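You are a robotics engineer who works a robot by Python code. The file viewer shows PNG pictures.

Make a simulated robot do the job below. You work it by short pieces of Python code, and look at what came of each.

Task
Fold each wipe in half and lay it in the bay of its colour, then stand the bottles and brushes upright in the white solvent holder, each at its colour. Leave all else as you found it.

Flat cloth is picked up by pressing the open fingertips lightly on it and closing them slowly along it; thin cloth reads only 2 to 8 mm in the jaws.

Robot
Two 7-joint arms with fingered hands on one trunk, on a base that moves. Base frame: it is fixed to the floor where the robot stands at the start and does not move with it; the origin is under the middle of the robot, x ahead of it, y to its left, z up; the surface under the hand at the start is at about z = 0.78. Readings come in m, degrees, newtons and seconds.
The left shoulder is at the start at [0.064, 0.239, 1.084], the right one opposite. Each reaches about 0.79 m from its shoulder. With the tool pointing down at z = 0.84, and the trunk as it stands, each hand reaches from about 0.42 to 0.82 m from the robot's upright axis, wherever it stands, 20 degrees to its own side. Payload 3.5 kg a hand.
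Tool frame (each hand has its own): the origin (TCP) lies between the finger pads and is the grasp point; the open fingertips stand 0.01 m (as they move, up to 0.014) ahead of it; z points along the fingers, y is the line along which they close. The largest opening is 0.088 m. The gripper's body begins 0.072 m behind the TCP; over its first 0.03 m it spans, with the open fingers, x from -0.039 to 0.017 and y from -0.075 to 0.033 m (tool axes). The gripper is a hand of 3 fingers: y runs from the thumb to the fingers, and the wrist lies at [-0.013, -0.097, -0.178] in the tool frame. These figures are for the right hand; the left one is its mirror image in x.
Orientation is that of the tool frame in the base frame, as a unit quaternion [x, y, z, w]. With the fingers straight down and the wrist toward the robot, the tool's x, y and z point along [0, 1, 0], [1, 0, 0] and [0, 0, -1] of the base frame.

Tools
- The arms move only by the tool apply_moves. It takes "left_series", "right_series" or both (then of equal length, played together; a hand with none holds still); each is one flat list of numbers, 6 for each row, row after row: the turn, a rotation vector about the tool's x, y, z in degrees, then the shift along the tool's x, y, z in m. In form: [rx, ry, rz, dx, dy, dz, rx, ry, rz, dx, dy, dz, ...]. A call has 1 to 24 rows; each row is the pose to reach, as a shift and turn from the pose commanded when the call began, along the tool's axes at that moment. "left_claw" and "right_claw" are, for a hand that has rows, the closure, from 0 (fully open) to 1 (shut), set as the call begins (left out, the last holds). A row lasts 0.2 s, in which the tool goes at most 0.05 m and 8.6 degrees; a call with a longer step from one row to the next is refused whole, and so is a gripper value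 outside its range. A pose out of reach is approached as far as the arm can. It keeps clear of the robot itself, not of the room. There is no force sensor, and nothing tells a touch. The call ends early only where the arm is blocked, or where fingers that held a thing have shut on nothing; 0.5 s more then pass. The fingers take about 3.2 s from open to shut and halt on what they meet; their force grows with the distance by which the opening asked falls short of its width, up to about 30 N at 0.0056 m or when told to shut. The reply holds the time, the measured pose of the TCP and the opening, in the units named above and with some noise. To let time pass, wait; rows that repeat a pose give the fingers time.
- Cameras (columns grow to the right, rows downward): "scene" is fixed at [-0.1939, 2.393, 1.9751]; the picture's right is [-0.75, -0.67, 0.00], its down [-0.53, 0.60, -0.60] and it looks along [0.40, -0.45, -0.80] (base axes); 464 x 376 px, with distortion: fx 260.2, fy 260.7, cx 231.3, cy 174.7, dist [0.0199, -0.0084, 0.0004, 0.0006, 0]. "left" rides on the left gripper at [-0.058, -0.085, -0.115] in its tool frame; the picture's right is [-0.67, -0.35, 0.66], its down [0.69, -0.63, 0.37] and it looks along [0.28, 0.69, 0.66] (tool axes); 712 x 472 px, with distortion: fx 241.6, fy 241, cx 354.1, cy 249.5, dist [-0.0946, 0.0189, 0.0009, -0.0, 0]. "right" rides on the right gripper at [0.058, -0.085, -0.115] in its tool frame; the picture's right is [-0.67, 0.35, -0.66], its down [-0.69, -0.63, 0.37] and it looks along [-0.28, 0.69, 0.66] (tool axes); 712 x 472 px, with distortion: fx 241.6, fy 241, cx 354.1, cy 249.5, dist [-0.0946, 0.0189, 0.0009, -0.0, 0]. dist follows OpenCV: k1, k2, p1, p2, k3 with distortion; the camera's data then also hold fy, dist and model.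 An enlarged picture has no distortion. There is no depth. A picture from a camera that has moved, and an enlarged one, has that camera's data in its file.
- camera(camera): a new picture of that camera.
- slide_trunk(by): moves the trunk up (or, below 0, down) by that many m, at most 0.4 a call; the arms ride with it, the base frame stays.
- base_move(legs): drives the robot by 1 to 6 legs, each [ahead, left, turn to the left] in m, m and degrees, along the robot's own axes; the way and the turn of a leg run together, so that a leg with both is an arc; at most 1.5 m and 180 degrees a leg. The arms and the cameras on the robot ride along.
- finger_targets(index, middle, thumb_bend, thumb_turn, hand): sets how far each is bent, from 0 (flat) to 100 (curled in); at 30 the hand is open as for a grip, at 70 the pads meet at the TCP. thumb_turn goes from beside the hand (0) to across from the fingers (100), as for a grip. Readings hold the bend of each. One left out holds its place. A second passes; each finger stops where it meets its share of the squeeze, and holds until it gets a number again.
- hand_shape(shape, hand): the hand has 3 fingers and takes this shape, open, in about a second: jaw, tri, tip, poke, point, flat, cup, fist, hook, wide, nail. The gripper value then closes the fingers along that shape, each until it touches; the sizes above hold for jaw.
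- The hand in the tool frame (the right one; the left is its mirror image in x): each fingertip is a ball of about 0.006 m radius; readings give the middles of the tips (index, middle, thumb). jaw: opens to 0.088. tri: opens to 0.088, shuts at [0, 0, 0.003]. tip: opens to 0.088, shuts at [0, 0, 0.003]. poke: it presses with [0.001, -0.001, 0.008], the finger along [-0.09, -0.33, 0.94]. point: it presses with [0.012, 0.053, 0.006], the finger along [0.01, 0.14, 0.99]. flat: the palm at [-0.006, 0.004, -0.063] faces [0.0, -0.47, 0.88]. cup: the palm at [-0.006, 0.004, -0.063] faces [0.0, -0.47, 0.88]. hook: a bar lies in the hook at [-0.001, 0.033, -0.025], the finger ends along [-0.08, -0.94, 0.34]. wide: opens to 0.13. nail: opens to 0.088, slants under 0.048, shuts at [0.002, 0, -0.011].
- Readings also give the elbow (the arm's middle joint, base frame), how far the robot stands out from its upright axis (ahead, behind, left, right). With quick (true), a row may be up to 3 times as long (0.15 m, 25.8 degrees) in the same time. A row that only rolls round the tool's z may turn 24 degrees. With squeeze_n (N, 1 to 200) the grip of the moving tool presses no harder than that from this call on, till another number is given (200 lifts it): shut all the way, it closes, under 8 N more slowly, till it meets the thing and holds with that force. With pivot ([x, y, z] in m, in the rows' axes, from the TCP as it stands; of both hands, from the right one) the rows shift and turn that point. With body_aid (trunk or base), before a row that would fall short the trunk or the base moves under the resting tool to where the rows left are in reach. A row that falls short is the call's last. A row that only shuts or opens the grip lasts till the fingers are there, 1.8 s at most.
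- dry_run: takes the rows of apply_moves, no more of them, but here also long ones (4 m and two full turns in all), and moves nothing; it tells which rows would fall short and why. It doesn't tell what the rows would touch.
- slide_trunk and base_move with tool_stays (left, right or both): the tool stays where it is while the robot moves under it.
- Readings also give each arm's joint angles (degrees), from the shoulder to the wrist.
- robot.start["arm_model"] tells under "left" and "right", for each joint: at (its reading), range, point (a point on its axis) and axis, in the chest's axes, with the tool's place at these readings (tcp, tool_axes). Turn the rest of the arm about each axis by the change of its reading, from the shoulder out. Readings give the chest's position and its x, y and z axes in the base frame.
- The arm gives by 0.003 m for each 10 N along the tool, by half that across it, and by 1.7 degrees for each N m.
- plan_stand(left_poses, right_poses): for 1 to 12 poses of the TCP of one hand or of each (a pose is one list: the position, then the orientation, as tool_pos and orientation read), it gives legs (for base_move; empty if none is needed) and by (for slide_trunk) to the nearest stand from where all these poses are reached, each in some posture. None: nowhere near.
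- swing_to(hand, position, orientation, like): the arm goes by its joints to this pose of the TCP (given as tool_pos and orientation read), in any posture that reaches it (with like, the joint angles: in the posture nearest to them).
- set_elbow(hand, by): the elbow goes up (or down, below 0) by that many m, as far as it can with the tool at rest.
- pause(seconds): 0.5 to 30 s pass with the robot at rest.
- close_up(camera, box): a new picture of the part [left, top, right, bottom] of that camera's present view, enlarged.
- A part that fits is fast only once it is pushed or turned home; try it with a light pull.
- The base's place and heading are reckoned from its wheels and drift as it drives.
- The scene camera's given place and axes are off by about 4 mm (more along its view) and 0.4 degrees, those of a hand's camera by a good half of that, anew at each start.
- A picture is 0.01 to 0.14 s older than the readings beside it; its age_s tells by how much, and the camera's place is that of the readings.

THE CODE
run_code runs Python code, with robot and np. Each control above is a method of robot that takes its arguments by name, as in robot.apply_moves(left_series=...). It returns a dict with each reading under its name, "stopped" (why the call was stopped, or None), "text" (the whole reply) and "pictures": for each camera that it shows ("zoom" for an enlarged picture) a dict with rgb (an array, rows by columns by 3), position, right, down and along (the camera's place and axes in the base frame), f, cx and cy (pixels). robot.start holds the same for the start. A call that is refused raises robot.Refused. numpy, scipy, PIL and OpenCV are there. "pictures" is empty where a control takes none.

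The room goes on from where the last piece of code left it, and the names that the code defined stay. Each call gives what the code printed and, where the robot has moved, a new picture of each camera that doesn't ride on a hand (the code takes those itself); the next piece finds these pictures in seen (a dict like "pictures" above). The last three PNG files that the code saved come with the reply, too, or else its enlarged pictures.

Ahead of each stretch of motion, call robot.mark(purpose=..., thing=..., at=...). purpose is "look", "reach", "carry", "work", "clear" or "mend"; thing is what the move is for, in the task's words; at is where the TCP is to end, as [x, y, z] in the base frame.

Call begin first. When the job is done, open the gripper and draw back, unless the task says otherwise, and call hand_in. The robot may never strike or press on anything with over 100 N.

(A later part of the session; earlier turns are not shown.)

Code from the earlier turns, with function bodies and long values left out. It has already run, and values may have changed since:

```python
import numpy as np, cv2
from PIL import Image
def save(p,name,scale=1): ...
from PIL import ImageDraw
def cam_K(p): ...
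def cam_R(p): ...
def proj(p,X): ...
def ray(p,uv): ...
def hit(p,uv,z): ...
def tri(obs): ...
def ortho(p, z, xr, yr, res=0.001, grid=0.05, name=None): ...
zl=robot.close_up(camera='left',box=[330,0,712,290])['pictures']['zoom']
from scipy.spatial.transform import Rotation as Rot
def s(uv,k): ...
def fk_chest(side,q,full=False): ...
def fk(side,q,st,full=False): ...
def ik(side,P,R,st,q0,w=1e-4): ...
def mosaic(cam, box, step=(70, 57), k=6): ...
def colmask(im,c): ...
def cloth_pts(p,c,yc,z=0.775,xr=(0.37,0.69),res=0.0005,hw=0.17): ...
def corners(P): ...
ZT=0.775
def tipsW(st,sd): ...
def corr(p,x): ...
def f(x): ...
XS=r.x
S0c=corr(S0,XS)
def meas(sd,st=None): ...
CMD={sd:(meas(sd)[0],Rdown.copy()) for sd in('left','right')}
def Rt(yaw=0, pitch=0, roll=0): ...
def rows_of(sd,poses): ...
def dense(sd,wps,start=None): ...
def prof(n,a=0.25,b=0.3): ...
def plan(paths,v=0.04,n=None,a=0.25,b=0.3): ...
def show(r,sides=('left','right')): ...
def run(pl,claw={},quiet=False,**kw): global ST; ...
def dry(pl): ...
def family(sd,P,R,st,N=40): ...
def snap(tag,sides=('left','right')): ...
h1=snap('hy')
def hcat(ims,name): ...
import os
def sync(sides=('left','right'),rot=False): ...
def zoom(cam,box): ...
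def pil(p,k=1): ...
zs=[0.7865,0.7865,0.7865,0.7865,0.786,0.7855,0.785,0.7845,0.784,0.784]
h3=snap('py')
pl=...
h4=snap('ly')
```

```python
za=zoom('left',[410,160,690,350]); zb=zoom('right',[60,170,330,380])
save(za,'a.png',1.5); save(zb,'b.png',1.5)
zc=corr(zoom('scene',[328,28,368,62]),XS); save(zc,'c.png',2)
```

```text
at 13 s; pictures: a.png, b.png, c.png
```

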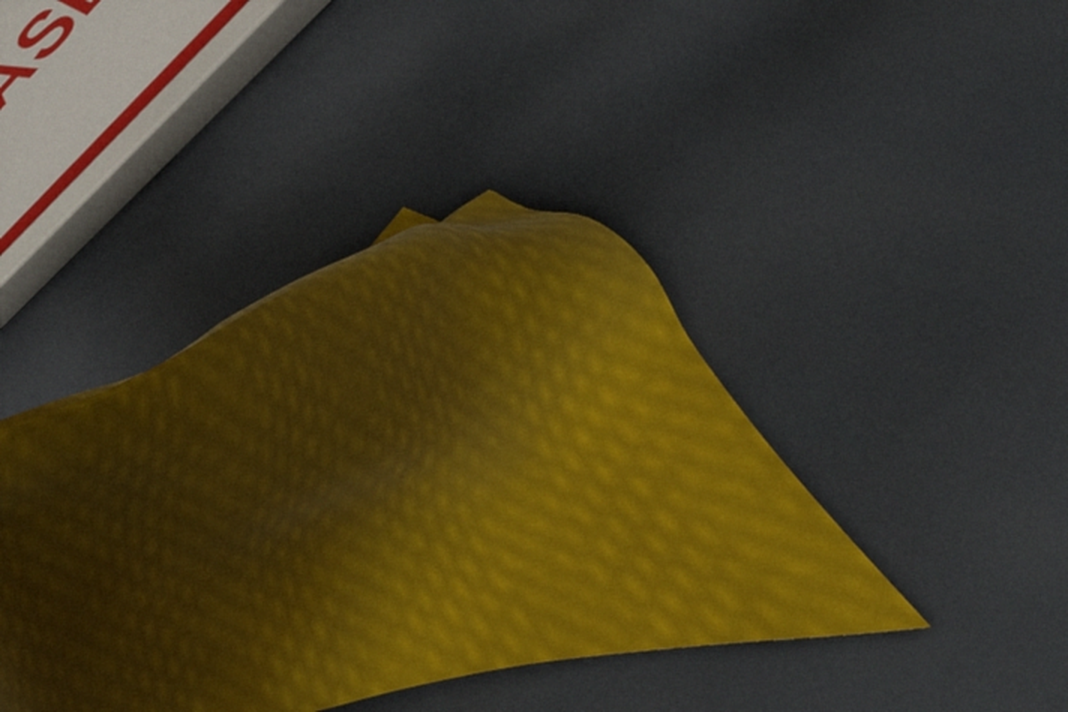

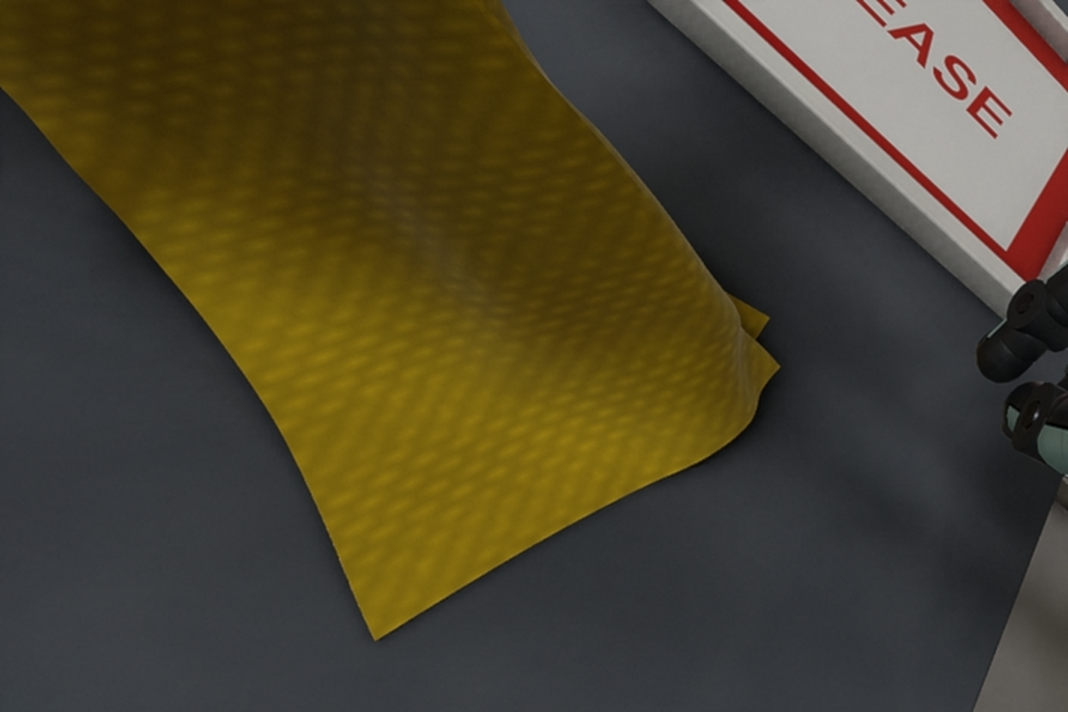

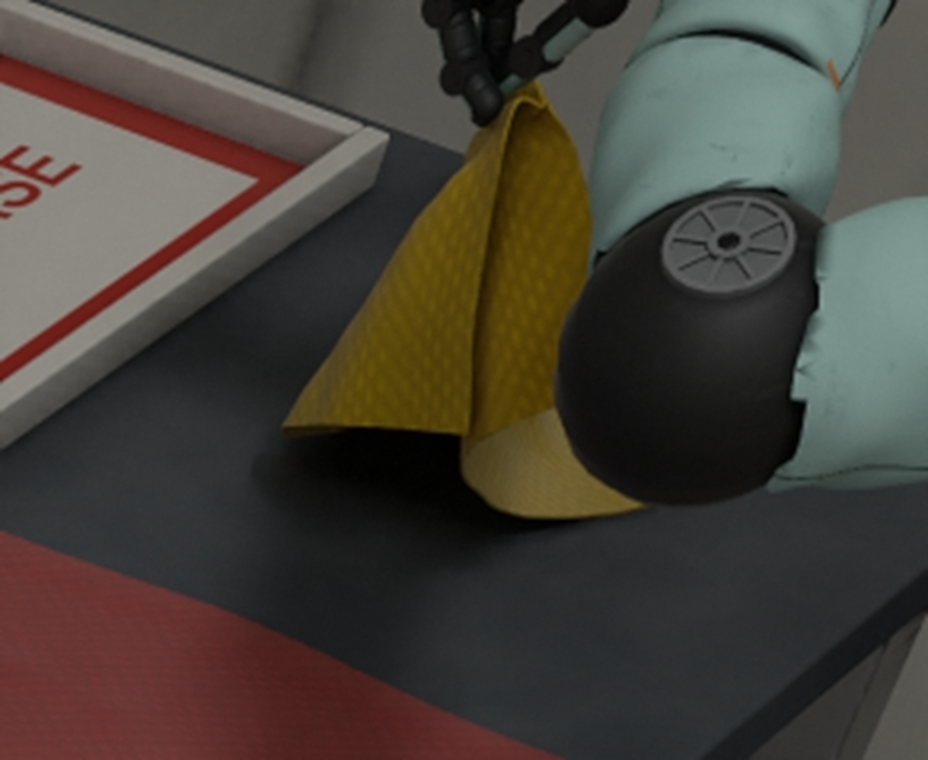

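```python
for n,a,b in(('NR',(930,627),(375,640)),('tip1',(490,190),(779,367)),('tip2',(404,207),(769,318)),('bend',(610,228),(735,440))):
    print(n,tri([(za,s(a,1.5)),(zb,s(b,1.5))]))
print('NL',tri([(h4['left'],(482,450)),(zc,s((660,500),2))]))
for z in (0.776,0.79,0.81): print(z,hit(zc,s((283,428),2),z),hit(zc,s((468,435),2),z))
hcat([Image.fromarray(ortho(p,ZT,(0.38,0.70),(-0.15,0.22),0.0007)) for p in (h4['left'],h4['right'])],'a.png')
```

```text
NR (array([ 0.4481, -0.0238,  0.7708]), [0.0023212628122878725, 0.0023212628122879094])
tip1 (array([ 0.5744, -0.0655,  0.7754]), [0.001630881252101744, 0.0016308812521018722])
tip2 (array([ 0.5908, -0.0511,  0.7715]), [0.0015418494392983875, 0.0015418494392986405])
bend (array([ 0.5428, -0.0687,  0.7758]), [0.00040574011940594897, 0.0004057401194060275])
NL (array([0.4391, 0.1241, 0.8374]), [0.009064284430952968, 0.009064284430952892])
0.776 [0.5999 0.0487 0.776 ] [0.5428 0.0047 0.776 ]
0.79 [0.5906 0.0762 0.79  ] [0.5341 0.0327 0.79  ]
0.81 [0.5772 0.1154 0.81  ] [0.5217 0.0727 0.81  ]
at 13 s; pictures: a.png
```

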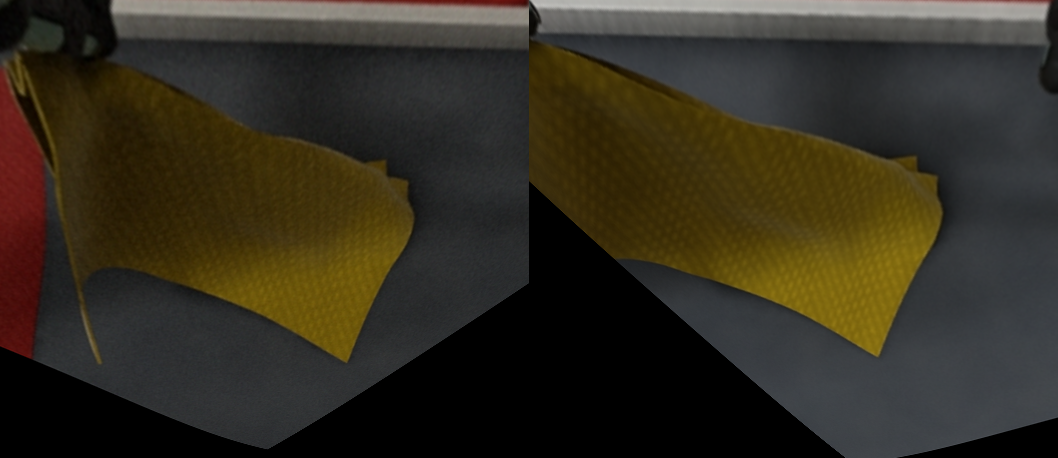

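```python
ims=[]
for p in (h1['right'],h3['left'],h3['right']):
    ortho(p,ZT,(0.37,0.70),(-0.16,0.18),0.00065,0.05,'t.png'); ims.append(Image.open('t.png').copy())
os.remove('t.png'); hcat(ims,'a.png')
def gray(p):
    g=p['rgb'].astype(np.float32)[...,:2].mean(-1); g=cv2.GaussianBlur(g,(0,0),0.8); return np.log(g+3)
def sweep(pa,pb,uvs,zs,win=21):
    ga,gb=gray(pa),gray(pb); out=[]
    o=np.arange(win)-win//2; U,V=np.meshgrid(o,o)
    hp=lambda a:(lambda b:b/np.linalg.norm(b))(a-cv2.GaussianBlur(a,(0,0),4))
    for uv in uvs:
        g=np.stack([U+uv[0],V+uv[1]],-1).astype(np.float32); A=hp(cv2.remap(ga,g[...,0],g[...,1],1)); v=ray(pa,g.reshape(-1,2)); o0=np.array(pa['position']); best=(-1,)
        for nrm in([0,0,1],[-0.5,-0.4,0.77],[-0.8,-0.35,0.5],[-0.9,-0.3,0.3]):
            nrm=np.array(nrm)
            for z in zs:
                X0=o0+v[len(v)//2]*(z-o0[2])/v[len(v)//2,2]
                X=o0+v*((X0-o0)@nrm/(v@nrm))[:,None]; q=proj(pb,X).reshape(win,win,2).astype(np.float32)
                B=hp(cv2.remap(gb,q[...,0],q[...,1],1)+1e-6*U.astype(np.float32)); c=(A*B).sum()
                if c>best[0]: best=(c,X0,nrm)
        out.append(best)
    return out
uvs=[s(u,1.5) for u in[(720,390),(690,330),(650,270),(600,200),(550,140),(490,80),(640,400),(580,300),(500,200),(400,300),(400,500)]]
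for u,b in zip(uvs,sweep(zb,za,uvs,np.arange(0.772,0.90,0.001),31)): print(u,round(float(b[0]),2),b[1],b[2])
```

```text
[479.8333 259.8333] 0.39 [ 0.5351 -0.0481  0.827 ] [0 0 1]
[459.8333 219.8333] 0.47 [ 0.5615 -0.0311  0.789 ] [-0.8  -0.35  0.5 ]
[433.1667 179.8333] 0.64 [ 0.5766 -0.0069  0.777 ] [-0.5  -0.4   0.77]
[399.8333 133.1667] 0.46 [0.5545 0.0114 0.841 ] [-0.5  -0.4   0.77]
[366.5     93.1667] 0.69 [0.5798 0.0408 0.804 ] [-0.9 -0.3  0.3]
[326.5     53.1667] 0.58 [0.58   0.0623 0.811 ] [-0.9 -0.3  0.3]
[426.5 266.5] 0.68 [ 0.5259 -0.0333  0.809 ] [-0.5  -0.4   0.77]
[386.5    199.8333] 0.84 [ 0.5325 -0.003   0.83  ] [-0.8  -0.35  0.5 ]
[333.1667 133.1667] 0.81 [0.531  0.0228 0.857 ] [-0.8  -0.35  0.5 ]
[266.5    199.8333] 0.65 [0.4929 0.0129 0.884 ] [-0.8  -0.35  0.5 ]
[266.5    333.1667] 0.75 [ 0.4777 -0.005   0.79  ] [0 0 1]
at 13 s; pictures: a.png
```

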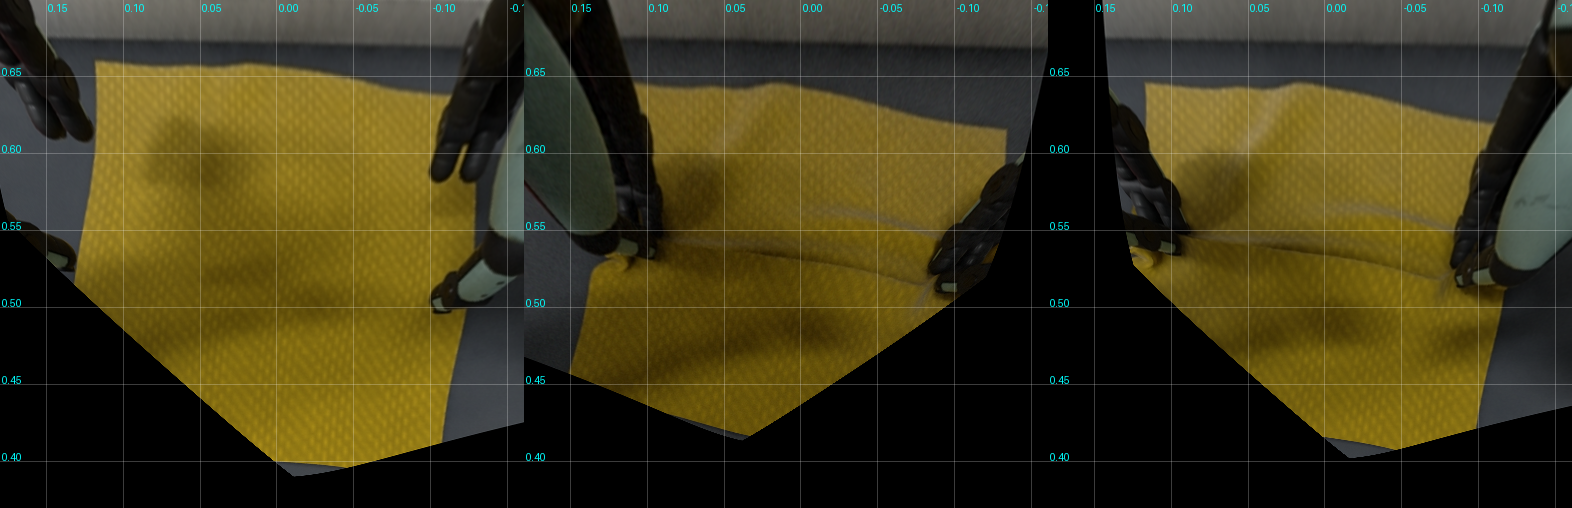

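```python
CMD['left']=(meas('left')[0],meas('left')[1]); CMD['right']=meas('right')
Rg=Rt(4,0,28); G=np.array([0.554,-0.015,0.804]); pre=G-0.055*Rg[:,2]
pl=plan({'right':[(pre,Rg)]},n=12)
dry(pl)
robot.mark(purpose='mend',thing='yellow wipe: grip the fold again with the right hand',at=list(pre))
r=run(pl,claw={'right':0})
h5=snap('ry')
hcat([pil(h5['left']),pil(h5['right'])],'b.png')
```

```text
every row is in reach
right fingertips at the last pose, as now bent (base frame): [[0.559, -0.031, 0.854], [0.559, -0.048, 0.845], [0.552, -0.044, 0.851]]
t 16.3 stopped: None base [-0.0016, -0.0034, 0.0]
right [ 0.5558 -0.041   0.8523] err [-0.  -0.2 -0.3] [ 0.   0.  -0.1] w 0.0851 q [87.8, 56.5, -83.0, 109.9, -148.0, 50.9, -94.2] elb [0.353, -0.398, 1.08]
   tips [[0.0057, 0.0481, 0.0033], [-0.0087, 0.0497, 0.0045], [0.0002, -0.0494, 0.0012]] [31.0, 30.0, 17.0, 97.0]
at 16 s; pictures: scene, b.png
```

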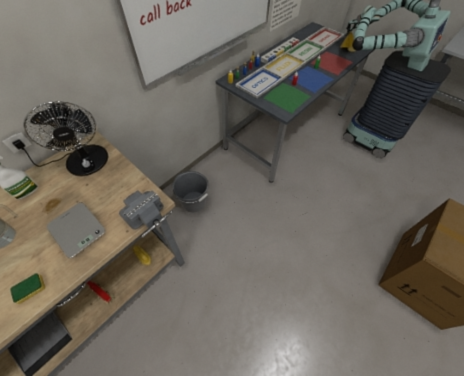

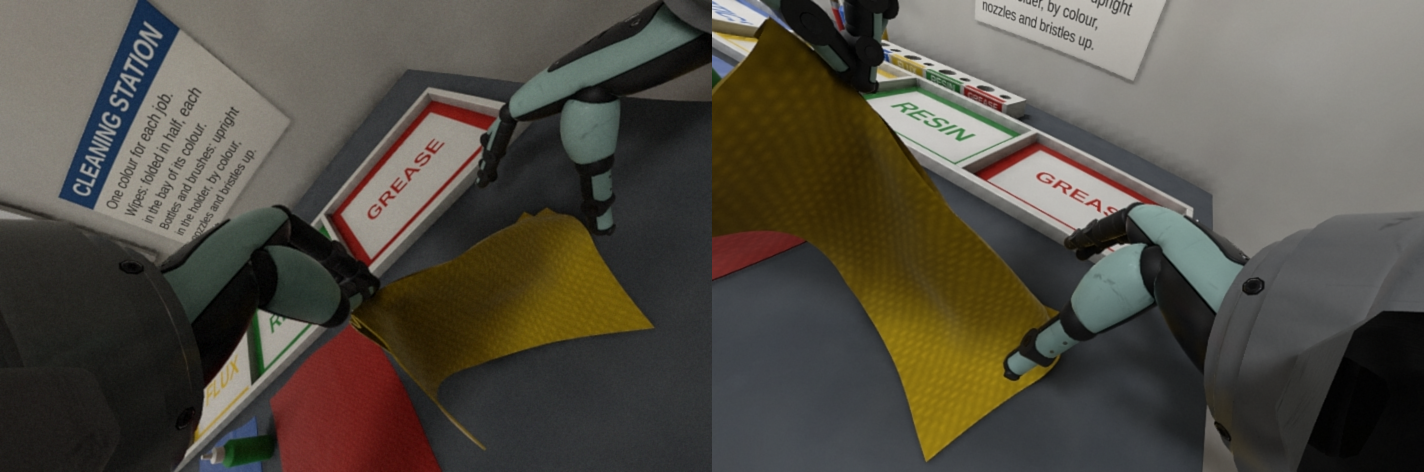

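```python
zd=zoom('right',[60,60,400,472])
def inmask(p,X,c='y'):
    h=cv2.cvtColor(cv2.GaussianBlur(np.ascontiguousarray(p['rgb']),(0,0),0.8),cv2.COLOR_RGB2HSV).astype(int)
    m=((h[...,0]>12)&(h[...,0]<38)&(h[...,1]>70)).astype(np.uint8)
    uv=proj(p,X).astype(np.float32)
    return cv2.remap(m,uv[...,0],uv[...,1],0,borderValue=1)
ims=[]
for y in(-0.045,-0.025,-0.005,0.015):
    X,Zz=np.meshgrid(np.arange(0.46,0.64,0.0005),np.arange(0.9,0.77,-0.0005))
    Pp=np.stack([X,np.full_like(X,y),Zz],-1)
    im=np.stack([inmask(za,Pp)*inmask(zb,Pp),inmask(h5['right'],Pp),inmask(zc,Pp)],-1)*200
    I=Image.fromarray(im.astype(np.uint8));D=ImageDraw.Draw(I)
    for x in(0.5,0.55,0.6): D.line([(x-0.46)/0.0005,0,(x-0.46)/0.0005,260],fill=(128,128,128))
    for z in(0.8,0.85): D.line([0,(0.9-z)/0.0005,360,(0.9-z)/0.0005],fill=(128,128,128))
    ims.append(I)
hcat(ims,'a.png'); save(zd,'b.png',1.5)
```

```text
at 16 s; pictures: a.png, b.png
```

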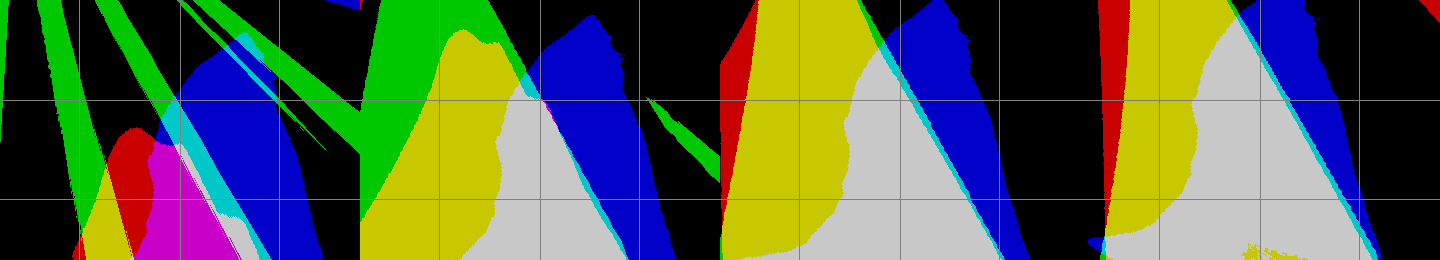

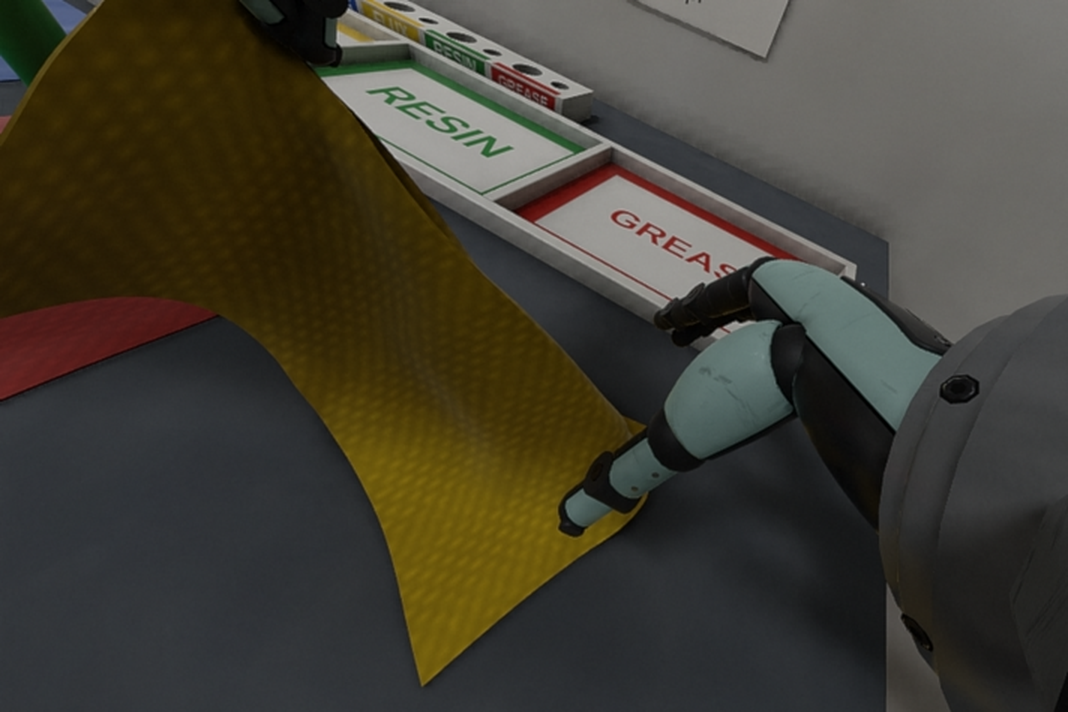

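```python
robot.mark(purpose='mend',thing='yellow wipe: grip the fold again with the right hand',at=list(G))
r=run(plan({'right':[(G,Rg)]},v=0.018,b=0.5))
r=run({'right':[(G,Rg)]*2},claw={'right':1},squeeze_n=10)
h6=snap('ry2')
hcat([pil(h6['left']),pil(h6['right'])],'b.png')
hcat([pil(zoom('left',[420,130,640,300])),pil(zoom('right',[242,210,422,390]))],'c.png')
```

```text
t 17.5 stopped: None base [-0.0016, -0.0034, 0.0]
right [ 0.5538 -0.0153  0.804 ] err [-0.2 -0.3  0. ] [-0.  0.  0.] w 0.0851 q [83.0, 49.2, -83.7, 105.1, -156.5, 51.1, -90.3] elb [0.363, -0.373, 1.043]
   tips [[0.0057, 0.0481, 0.0033], [-0.0087, 0.0497, 0.0045], [0.0002, -0.0494, 0.0012]] [31.0, 30.0, 17.0, 97.0]
t 22.9 stopped: None base [-0.0016, -0.0034, 0.0]
right [ 0.5542 -0.0146  0.8038] err [ 0.2  0.4 -0.2] [-0.  0.  0.] w 0.0146 q [83.0, 49.1, -83.7, 104.9, -156.6, 51.1, -90.3] elb [0.363, -0.373, 1.042]
   tips [[0.0049, 0.0361, 0.0046], [-0.009, -0.0011, 0.0047], [0.0049, 0.0035, 0.0]] [40.0, 71.0, 74.0, 100.0]
at 23 s; pictures: scene, b.png, c.png
```

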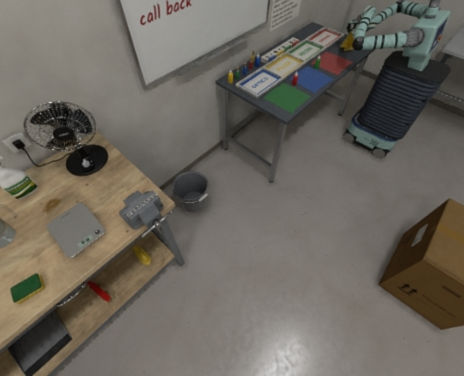

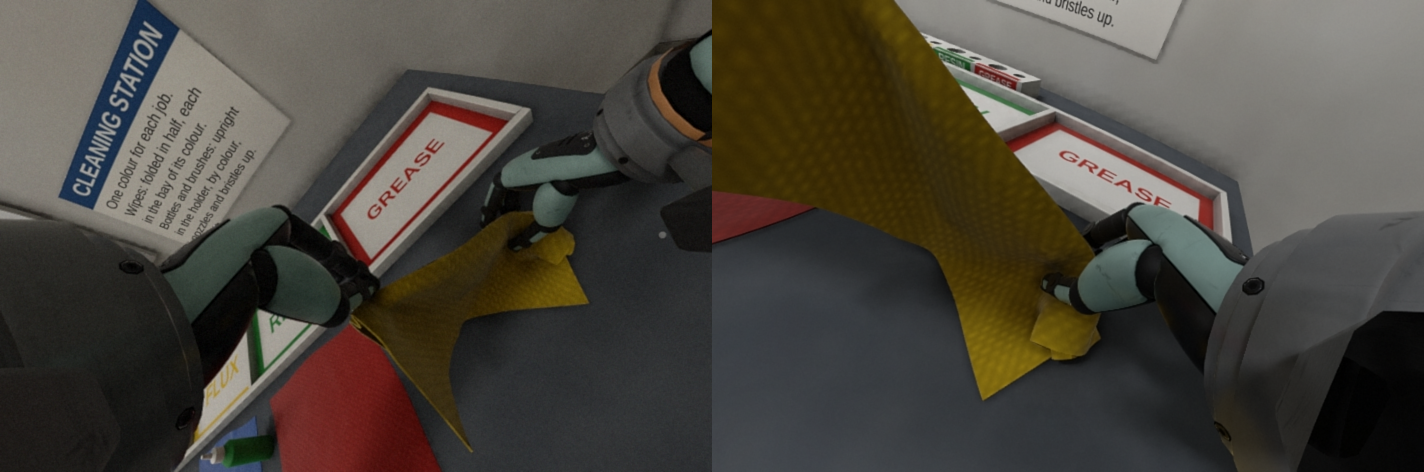

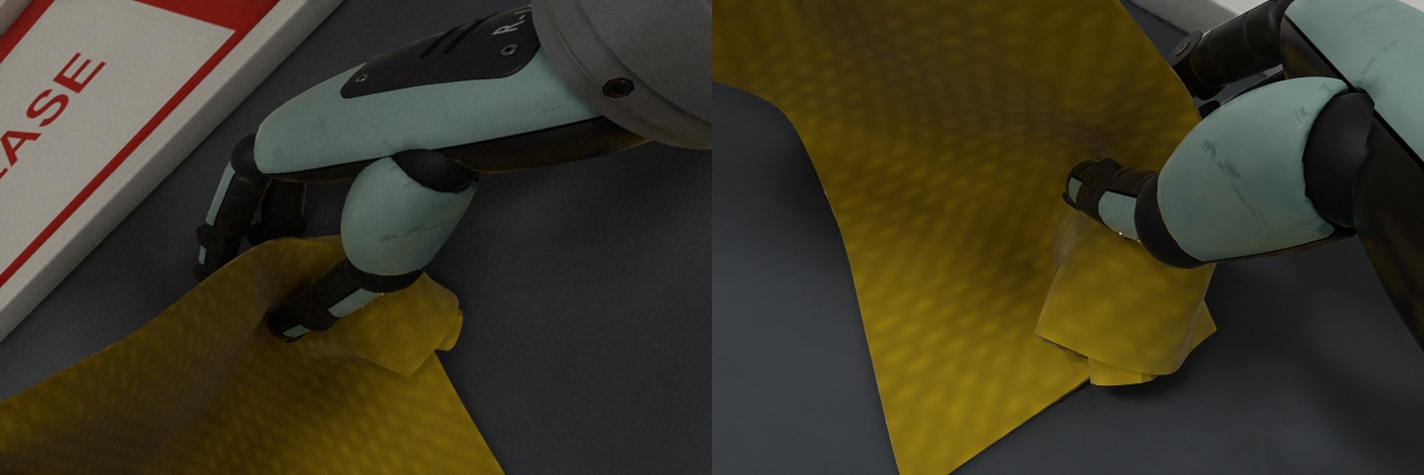

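```python
PL=meas('left')[0]
wp=[]
for a,ro in((35,22),(18,15),(1,10)):
    wp.append((PL+np.array([0.004 if a>1 else 0,-0.162*np.cos(np.radians(a)),-0.162*np.sin(np.radians(a))]),Rt(2,0,ro)))
pl=plan({'right':wp},v=0.02)
dry(pl)
robot.mark(purpose='mend',thing='yellow wipe: raise the right end of the fold',at=list(wp[-1][0]))
try: r=run(pl)
except RuntimeError: pass
h7=snap('ry3')
hcat([pil(h7['left']),pil(h7['right'])],'b.png')
save(zoom('scene',[325,20,375,62]),'a.png',2)
```

```text
every row is in reach
right fingertips at the last pose, as now bent (base frame): [[0.58, -0.06, 0.933], [0.543, -0.075, 0.932], [0.548, -0.062, 0.938]]
t 25.8 stopped: None base [-0.0016, -0.0034, 0.0]
right [ 0.5437 -0.0663  0.937 ] err [-0.2  0.5 -0.4] [-0.   0.1  0.1] w 0.0143 q [107.8, 58.6, -87.5, 114.6, -138.2, 74.2, -109.3] elb [0.353, -0.38, 1.17]
   tips [[0.0049, 0.0361, 0.0046], [-0.009, -0.0022, 0.004], [0.0049, 0.0035, 0.0]] [41.0, 72.0, 72.0, 100.0]
at 26 s; pictures: scene, b.png, a.png
```

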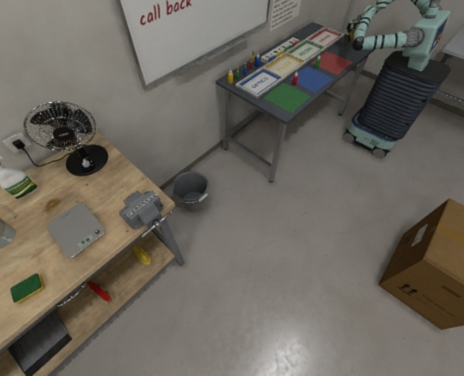

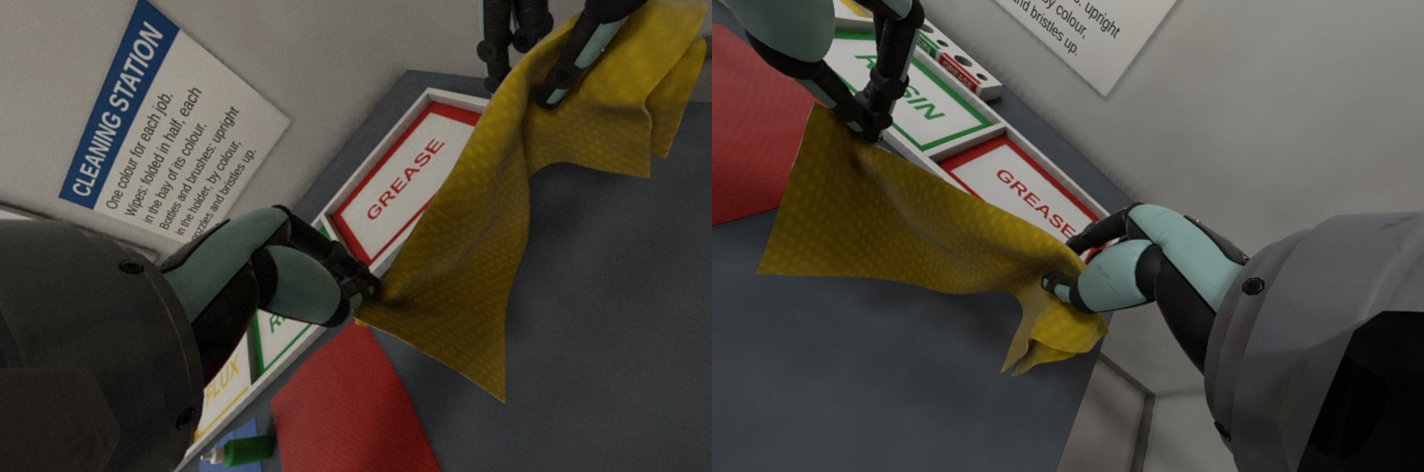

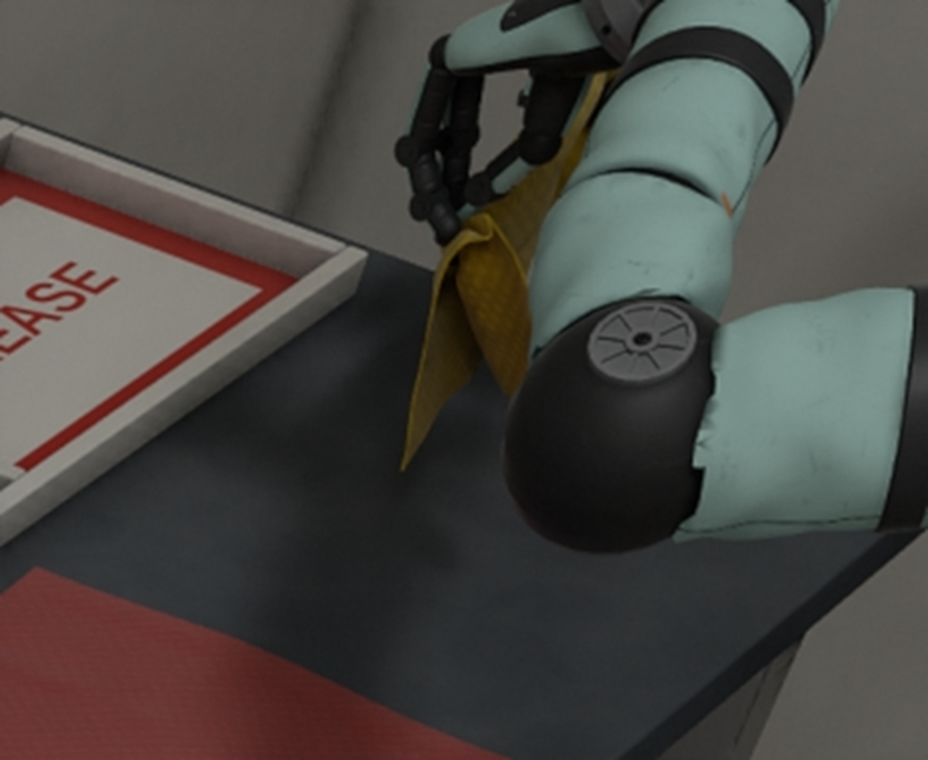

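```python
robot.mark(purpose='mend',thing='yellow wipe: straighten the right grip',at=list(meas('right')[0]))
r=robot.finger_targets(index=72,hand='right'); ST=r; show(r)
h8=snap('ry4')
hcat([pil(h8['left']),pil(h8['right'])],'b.png')
```

```text
t 27.4 stopped: None base [-0.0016, -0.0034, 0.0]
left [0.5439 0.0951 0.9405] err [-0.1 -0.1  0.3] [-0.2  0.   0. ] w 0.0 q [74.8, 44.8, -42.9, 113.8, 88.4, -122.1, 105.9] elb [0.359, 0.368, 1.015]
   tips [[-0.006, 0.005, 0.0045], [0.007, 0.0002, -0.0001], [-0.0036, 0.002, -0.0009]] [67.0, 73.0, 73.0, 100.0]
right [ 0.5441 -0.0667  0.9373] err [ 0.2  0.1 -0.1] [-0.   0.1  0.1] w 0.0008 q [107.8, 58.7, -87.5, 114.5, -138.1, 74.2, -109.4] elb [0.353, -0.38, 1.17]
   tips [[0.0057, 0.0196, 0.0051], [-0.0094, -0.0028, 0.0027], [0.0049, 0.0035, 0.0]] [56.0, 72.0, 71.0, 100.0]
at 28 s; pictures: scene, b.png
```

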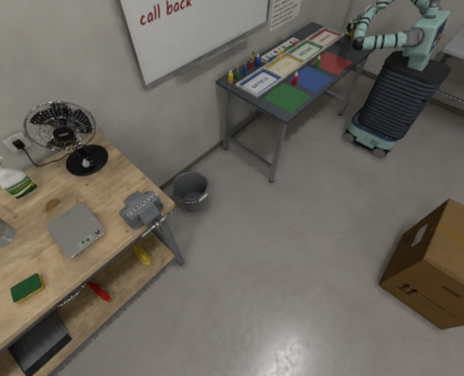

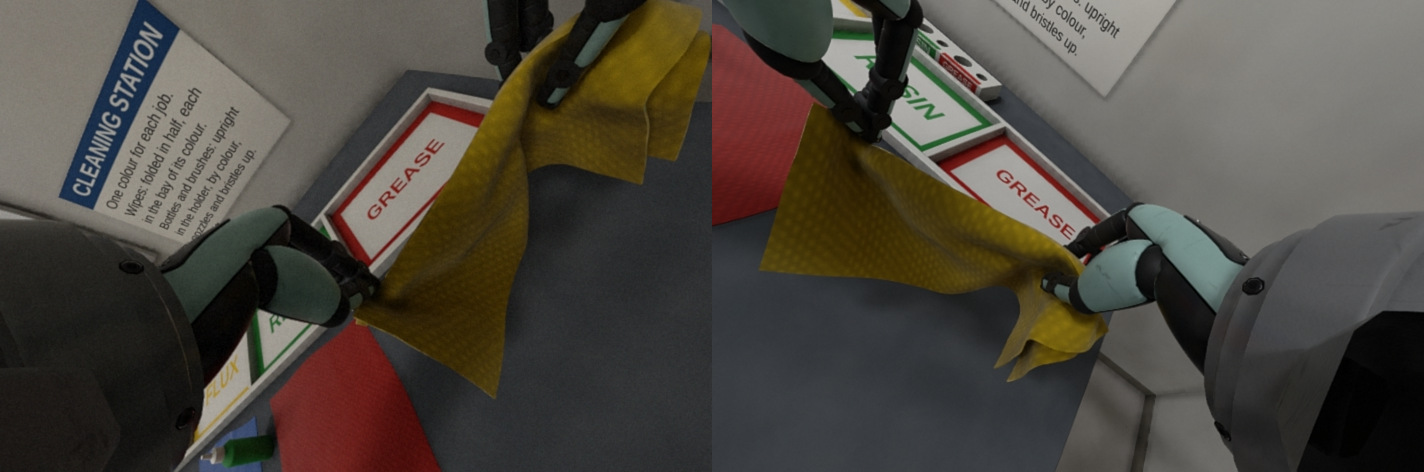

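```python
r=robot.finger_targets(middle=57,hand='right'); ST=r; show(r)
h8=snap('ry5')
hcat([pil(h8['left']),pil(h8['right'])],'b.png')
```

```text
t 29.8 stopped: None base [-0.0016, -0.0034, 0.0]
left [0.5439 0.095  0.9405] err [-0.1 -0.2  0.3] [-0.2  0.   0. ] w 0.0 q [74.8, 44.8, -42.9, 113.8, 88.4, -122.1, 105.9] elb [0.359, 0.368, 1.015]
   tips [[-0.006, 0.005, 0.0045], [0.007, 0.0002, -0.0001], [-0.0036, 0.002, -0.0009]] [67.0, 73.0, 73.0, 100.0]
right [ 0.5441 -0.0667  0.9373] err [ 0.2  0.1 -0.1] [-0.   0.1  0.1] w 0.0 q [107.8, 58.6, -87.5, 114.5, -138.1, 74.2, -109.4] elb [0.353, -0.38, 1.17]
   tips [[0.0057, 0.0169, 0.0051], [-0.0093, 0.0047, 0.0012], [0.005, 0.0049, -0.0005]] [58.0, 71.0, 72.0, 100.0]
at 30 s; pictures: scene, b.png
```

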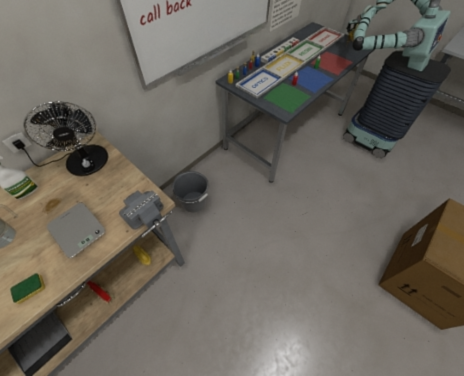

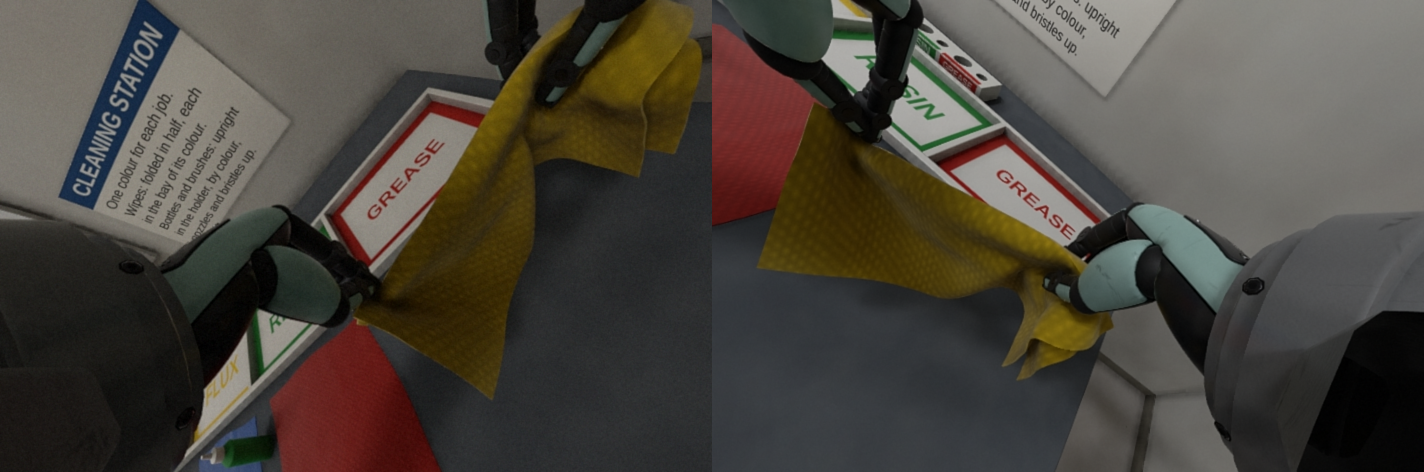

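```python
r=robot.pause(seconds=0.5); ST=r; show(r)
hcat([pil(zoom('left',[470,0,712,200])),pil(zoom('right',[242,210,462,400]))],'c.png')
```

```text
t 32.4 stopped: None base [-0.0016, -0.0034, 0.0]
left [0.5439 0.0951 0.9405] err [-0.1 -0.1  0.3] [-0.2  0.   0. ] w 0.0 q [74.8, 44.8, -42.9, 113.8, 88.4, -122.1, 105.9] elb [0.359, 0.368, 1.015]
   tips [[-0.006, 0.005, 0.0045], [0.007, 0.0002, -0.0001], [-0.0036, 0.002, -0.0009]] [67.0, 73.0, 73.0, 100.0]
right [ 0.5441 -0.0668  0.9374] err [ 0.2 -0.   0. ] [-0.   0.1  0.1] w 0.0 q [107.8, 58.7, -87.5, 114.5, -138.1, 74.2, -109.4] elb [0.353, -0.38, 1.17]
   tips [[0.0065, 0.014, 0.0054], [-0.0086, 0.022, 0.0034], [0.001, 0.0042, -0.0008]] [61.0, 56.0, 73.0, 100.0]
at 32 s; pictures: scene, c.png
```

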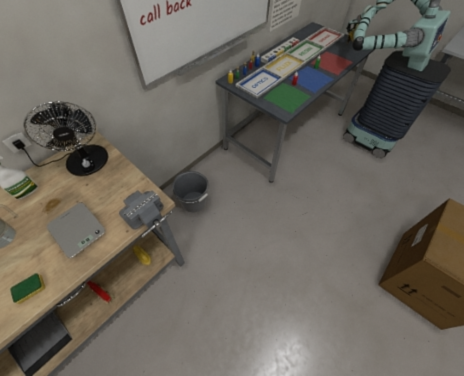

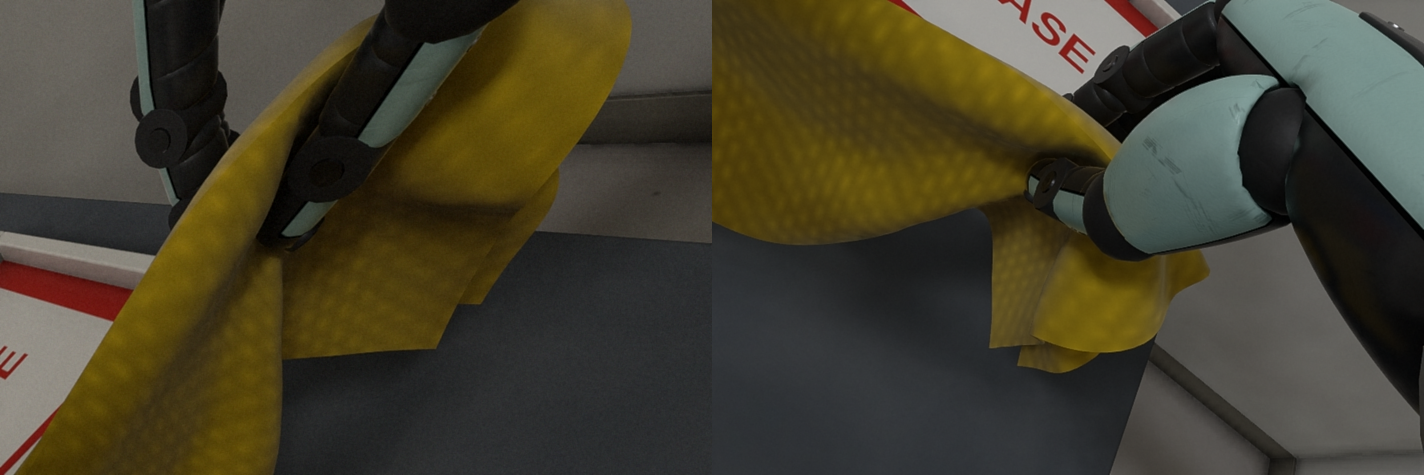

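```python
print('tray corner top',tri([(h1['left'],s((748,38),1.5)),(S0c,(887,129))]), tri([(h1['right'],s((640,247),1.5)),(S0c,(757,82))]))
print('green tip',tri([(zl,s((49,462),1.5)),(S0c,(725,265))]))
for n,uv in dict(g=(704,349),r=(558,458)).items(): print(n,hit(S0c,uv,0.773))
print('base front',hit(S0c,(880,800),0.06),hit(S0c,(937,690),0.2),hit(S0c,(975,675),0.22))
pl=plan({'left':[([0.575,0.085,1.06],Rt(-2))],'right':[([0.572,-0.073,1.028],Rt(-2,0,8))]},v=0.025)
dry(pl)
robot.mark(purpose='carry',thing='yellow wipe',at=[0.675,0.71,1.06])
r=run(pl)
def Tb(b):
    return np.array([b[0],b[1],0.]),Rot.from_euler('z',b[2],degrees=True).as_matrix()
def drive(legs,**kw):
    global ST
    t0,R0_=Tb(ST['robot x, y, heading'])
    r=robot.base_move(legs=[[float(v) for v in l] for l in legs],**kw); ST=r
    t1,R1=Tb(r['robot x, y, heading'])
    for sd in CMD:
        if kw.get('tool_stays') in (sd,'both'): CMD[sd]=meas(sd)
        else: CMD[sd]=(t1+R1@R0_.T@(CMD[sd][0]-t0),R1@R0_.T@CMD[sd][1])
    show(r); return r
def goto(x,y,h=0,**kw):
    b=ST['robot x, y, heading']; d=Rot.from_euler('z',-b[2],degrees=True).apply([x-b[0],y-b[1],0])
    return drive([[d[0],d[1],0 if abs(h-b[2])<1.0 else h-b[2]]],**kw)
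h9=snap('up')
hcat([pil(h9['left']),pil(h9['right'])],'b.png')
```

```text
tray corner top (array([ 0.6722, -0.1636,  0.7916]), [0.00012675201890358683, 0.0001267520189035576]) (array([ 0.8773, -0.1606,  0.7967]), [0.002116305857708513, 0.002116305857708717])
green tip (array([0.5906, 0.4665, 0.8817]), [0.001563230066512623, 0.0015632300665125842])
g [0.5903 0.4596 0.773 ]
r [0.5996 0.7691 0.773 ]
base front [0.2119 0.2125 0.06  ] [0.2277 0.1025 0.2   ] [0.1954 0.0594 0.22  ]
every row is in reach
left fingertips at the last pose, as now bent (base frame): [[0.579, 0.079, 1.056], [0.575, 0.092, 1.06], [0.577, 0.082, 1.061]]
right fingertips at the last pose, as now bent (base frame): [[0.586, -0.067, 1.024], [0.594, -0.082, 1.024], [0.576, -0.072, 1.029]]
t 34.3 stopped: None base [-0.0016, -0.0034, 0.0]
left [0.5751 0.0853 1.0598] err [ 0.1  0.3 -0.2] [-0.1  0.1 -0.3] w 0.0 q [93.2, 44.0, -41.7, 99.3, 104.4, -129.7, 106.6] elb [0.383, 0.337, 1.102]
   tips [[-0.006, 0.005, 0.0045], [0.007, 0.0002, -0.0001], [-0.003, 0.0026, -0.0007]] [67.0, 73.0, 73.0, 100.0]
right [ 0.572  -0.0729  1.0283] err [0.  0.1 0.3] [ 0.1 -0.   0.3] w 0.0 q [118.3, 58.5, -85.4, 104.6, -126.6, 81.7, -121.5] elb [0.344, -0.366, 1.216]
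   tips [[0.0056, 0.0127, 0.0049], [-0.0086, 0.022, 0.0034], [0.001, 0.0042, -0.0008]] [62.0, 56.0, 73.0, 100.0]
at 34 s; pictures: scene, b.png
```

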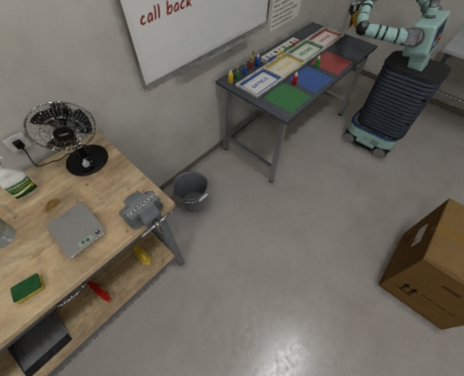

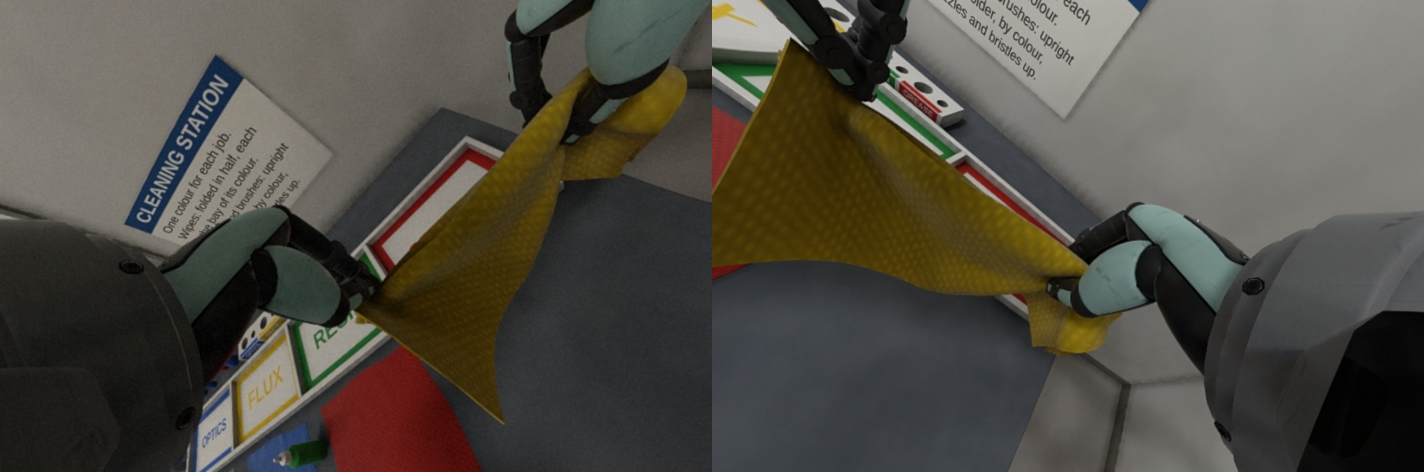

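```python
robot.mark(purpose='carry',thing='yellow wipe',at=[0.675,0.71,1.06])
r=goto(0.10,0.622)
h10=snap('aty')
hcat([pil(h10['left']),pil(h10['right'])],'b.png')
zs1=corr(zoom('scene',[250,10,340,100]),XS); save(zs1,'a.png',2)
ims=[]
for p in h10.values():
    ortho(p,0.776,(0.38,1.08),(0.3,0.95),0.001,0.05,'t.png'); ims.append(Image.open('t.png').copy())
os.remove('t.png'); hcat(ims,'c.png')
```

```text
t 38.1 stopped: None base [0.0998, 0.6161, 0.6]
left [0.673  0.7076 1.0604] err [-2.4 -2.9  0.4] [ 0.   0.  -0.4] w 0.0 q [93.2, 44.0, -41.7, 99.4, 104.4, -129.7, 106.6] elb [0.479, 0.959, 1.103]
   tips [[-0.006, 0.005, 0.0045], [0.007, 0.0002, -0.0001], [-0.003, 0.0026, -0.0007]] [67.0, 73.0, 73.0, 100.0]
right [0.6714 0.5496 1.0277] err [-2.7 -2.9 -0.3] [ 0.1  0.1 -0.3] w 0.0 q [118.3, 58.3, -85.5, 104.6, -126.8, 82.0, -121.0] elb [0.446, 0.256, 1.216]
   tips [[0.0056, 0.0127, 0.0049], [-0.0086, 0.022, 0.0034], [0.001, 0.0042, -0.0008]] [62.0, 56.0, 73.0, 100.0]
at 39 s; pictures: scene, b.png, a.png, c.png
```

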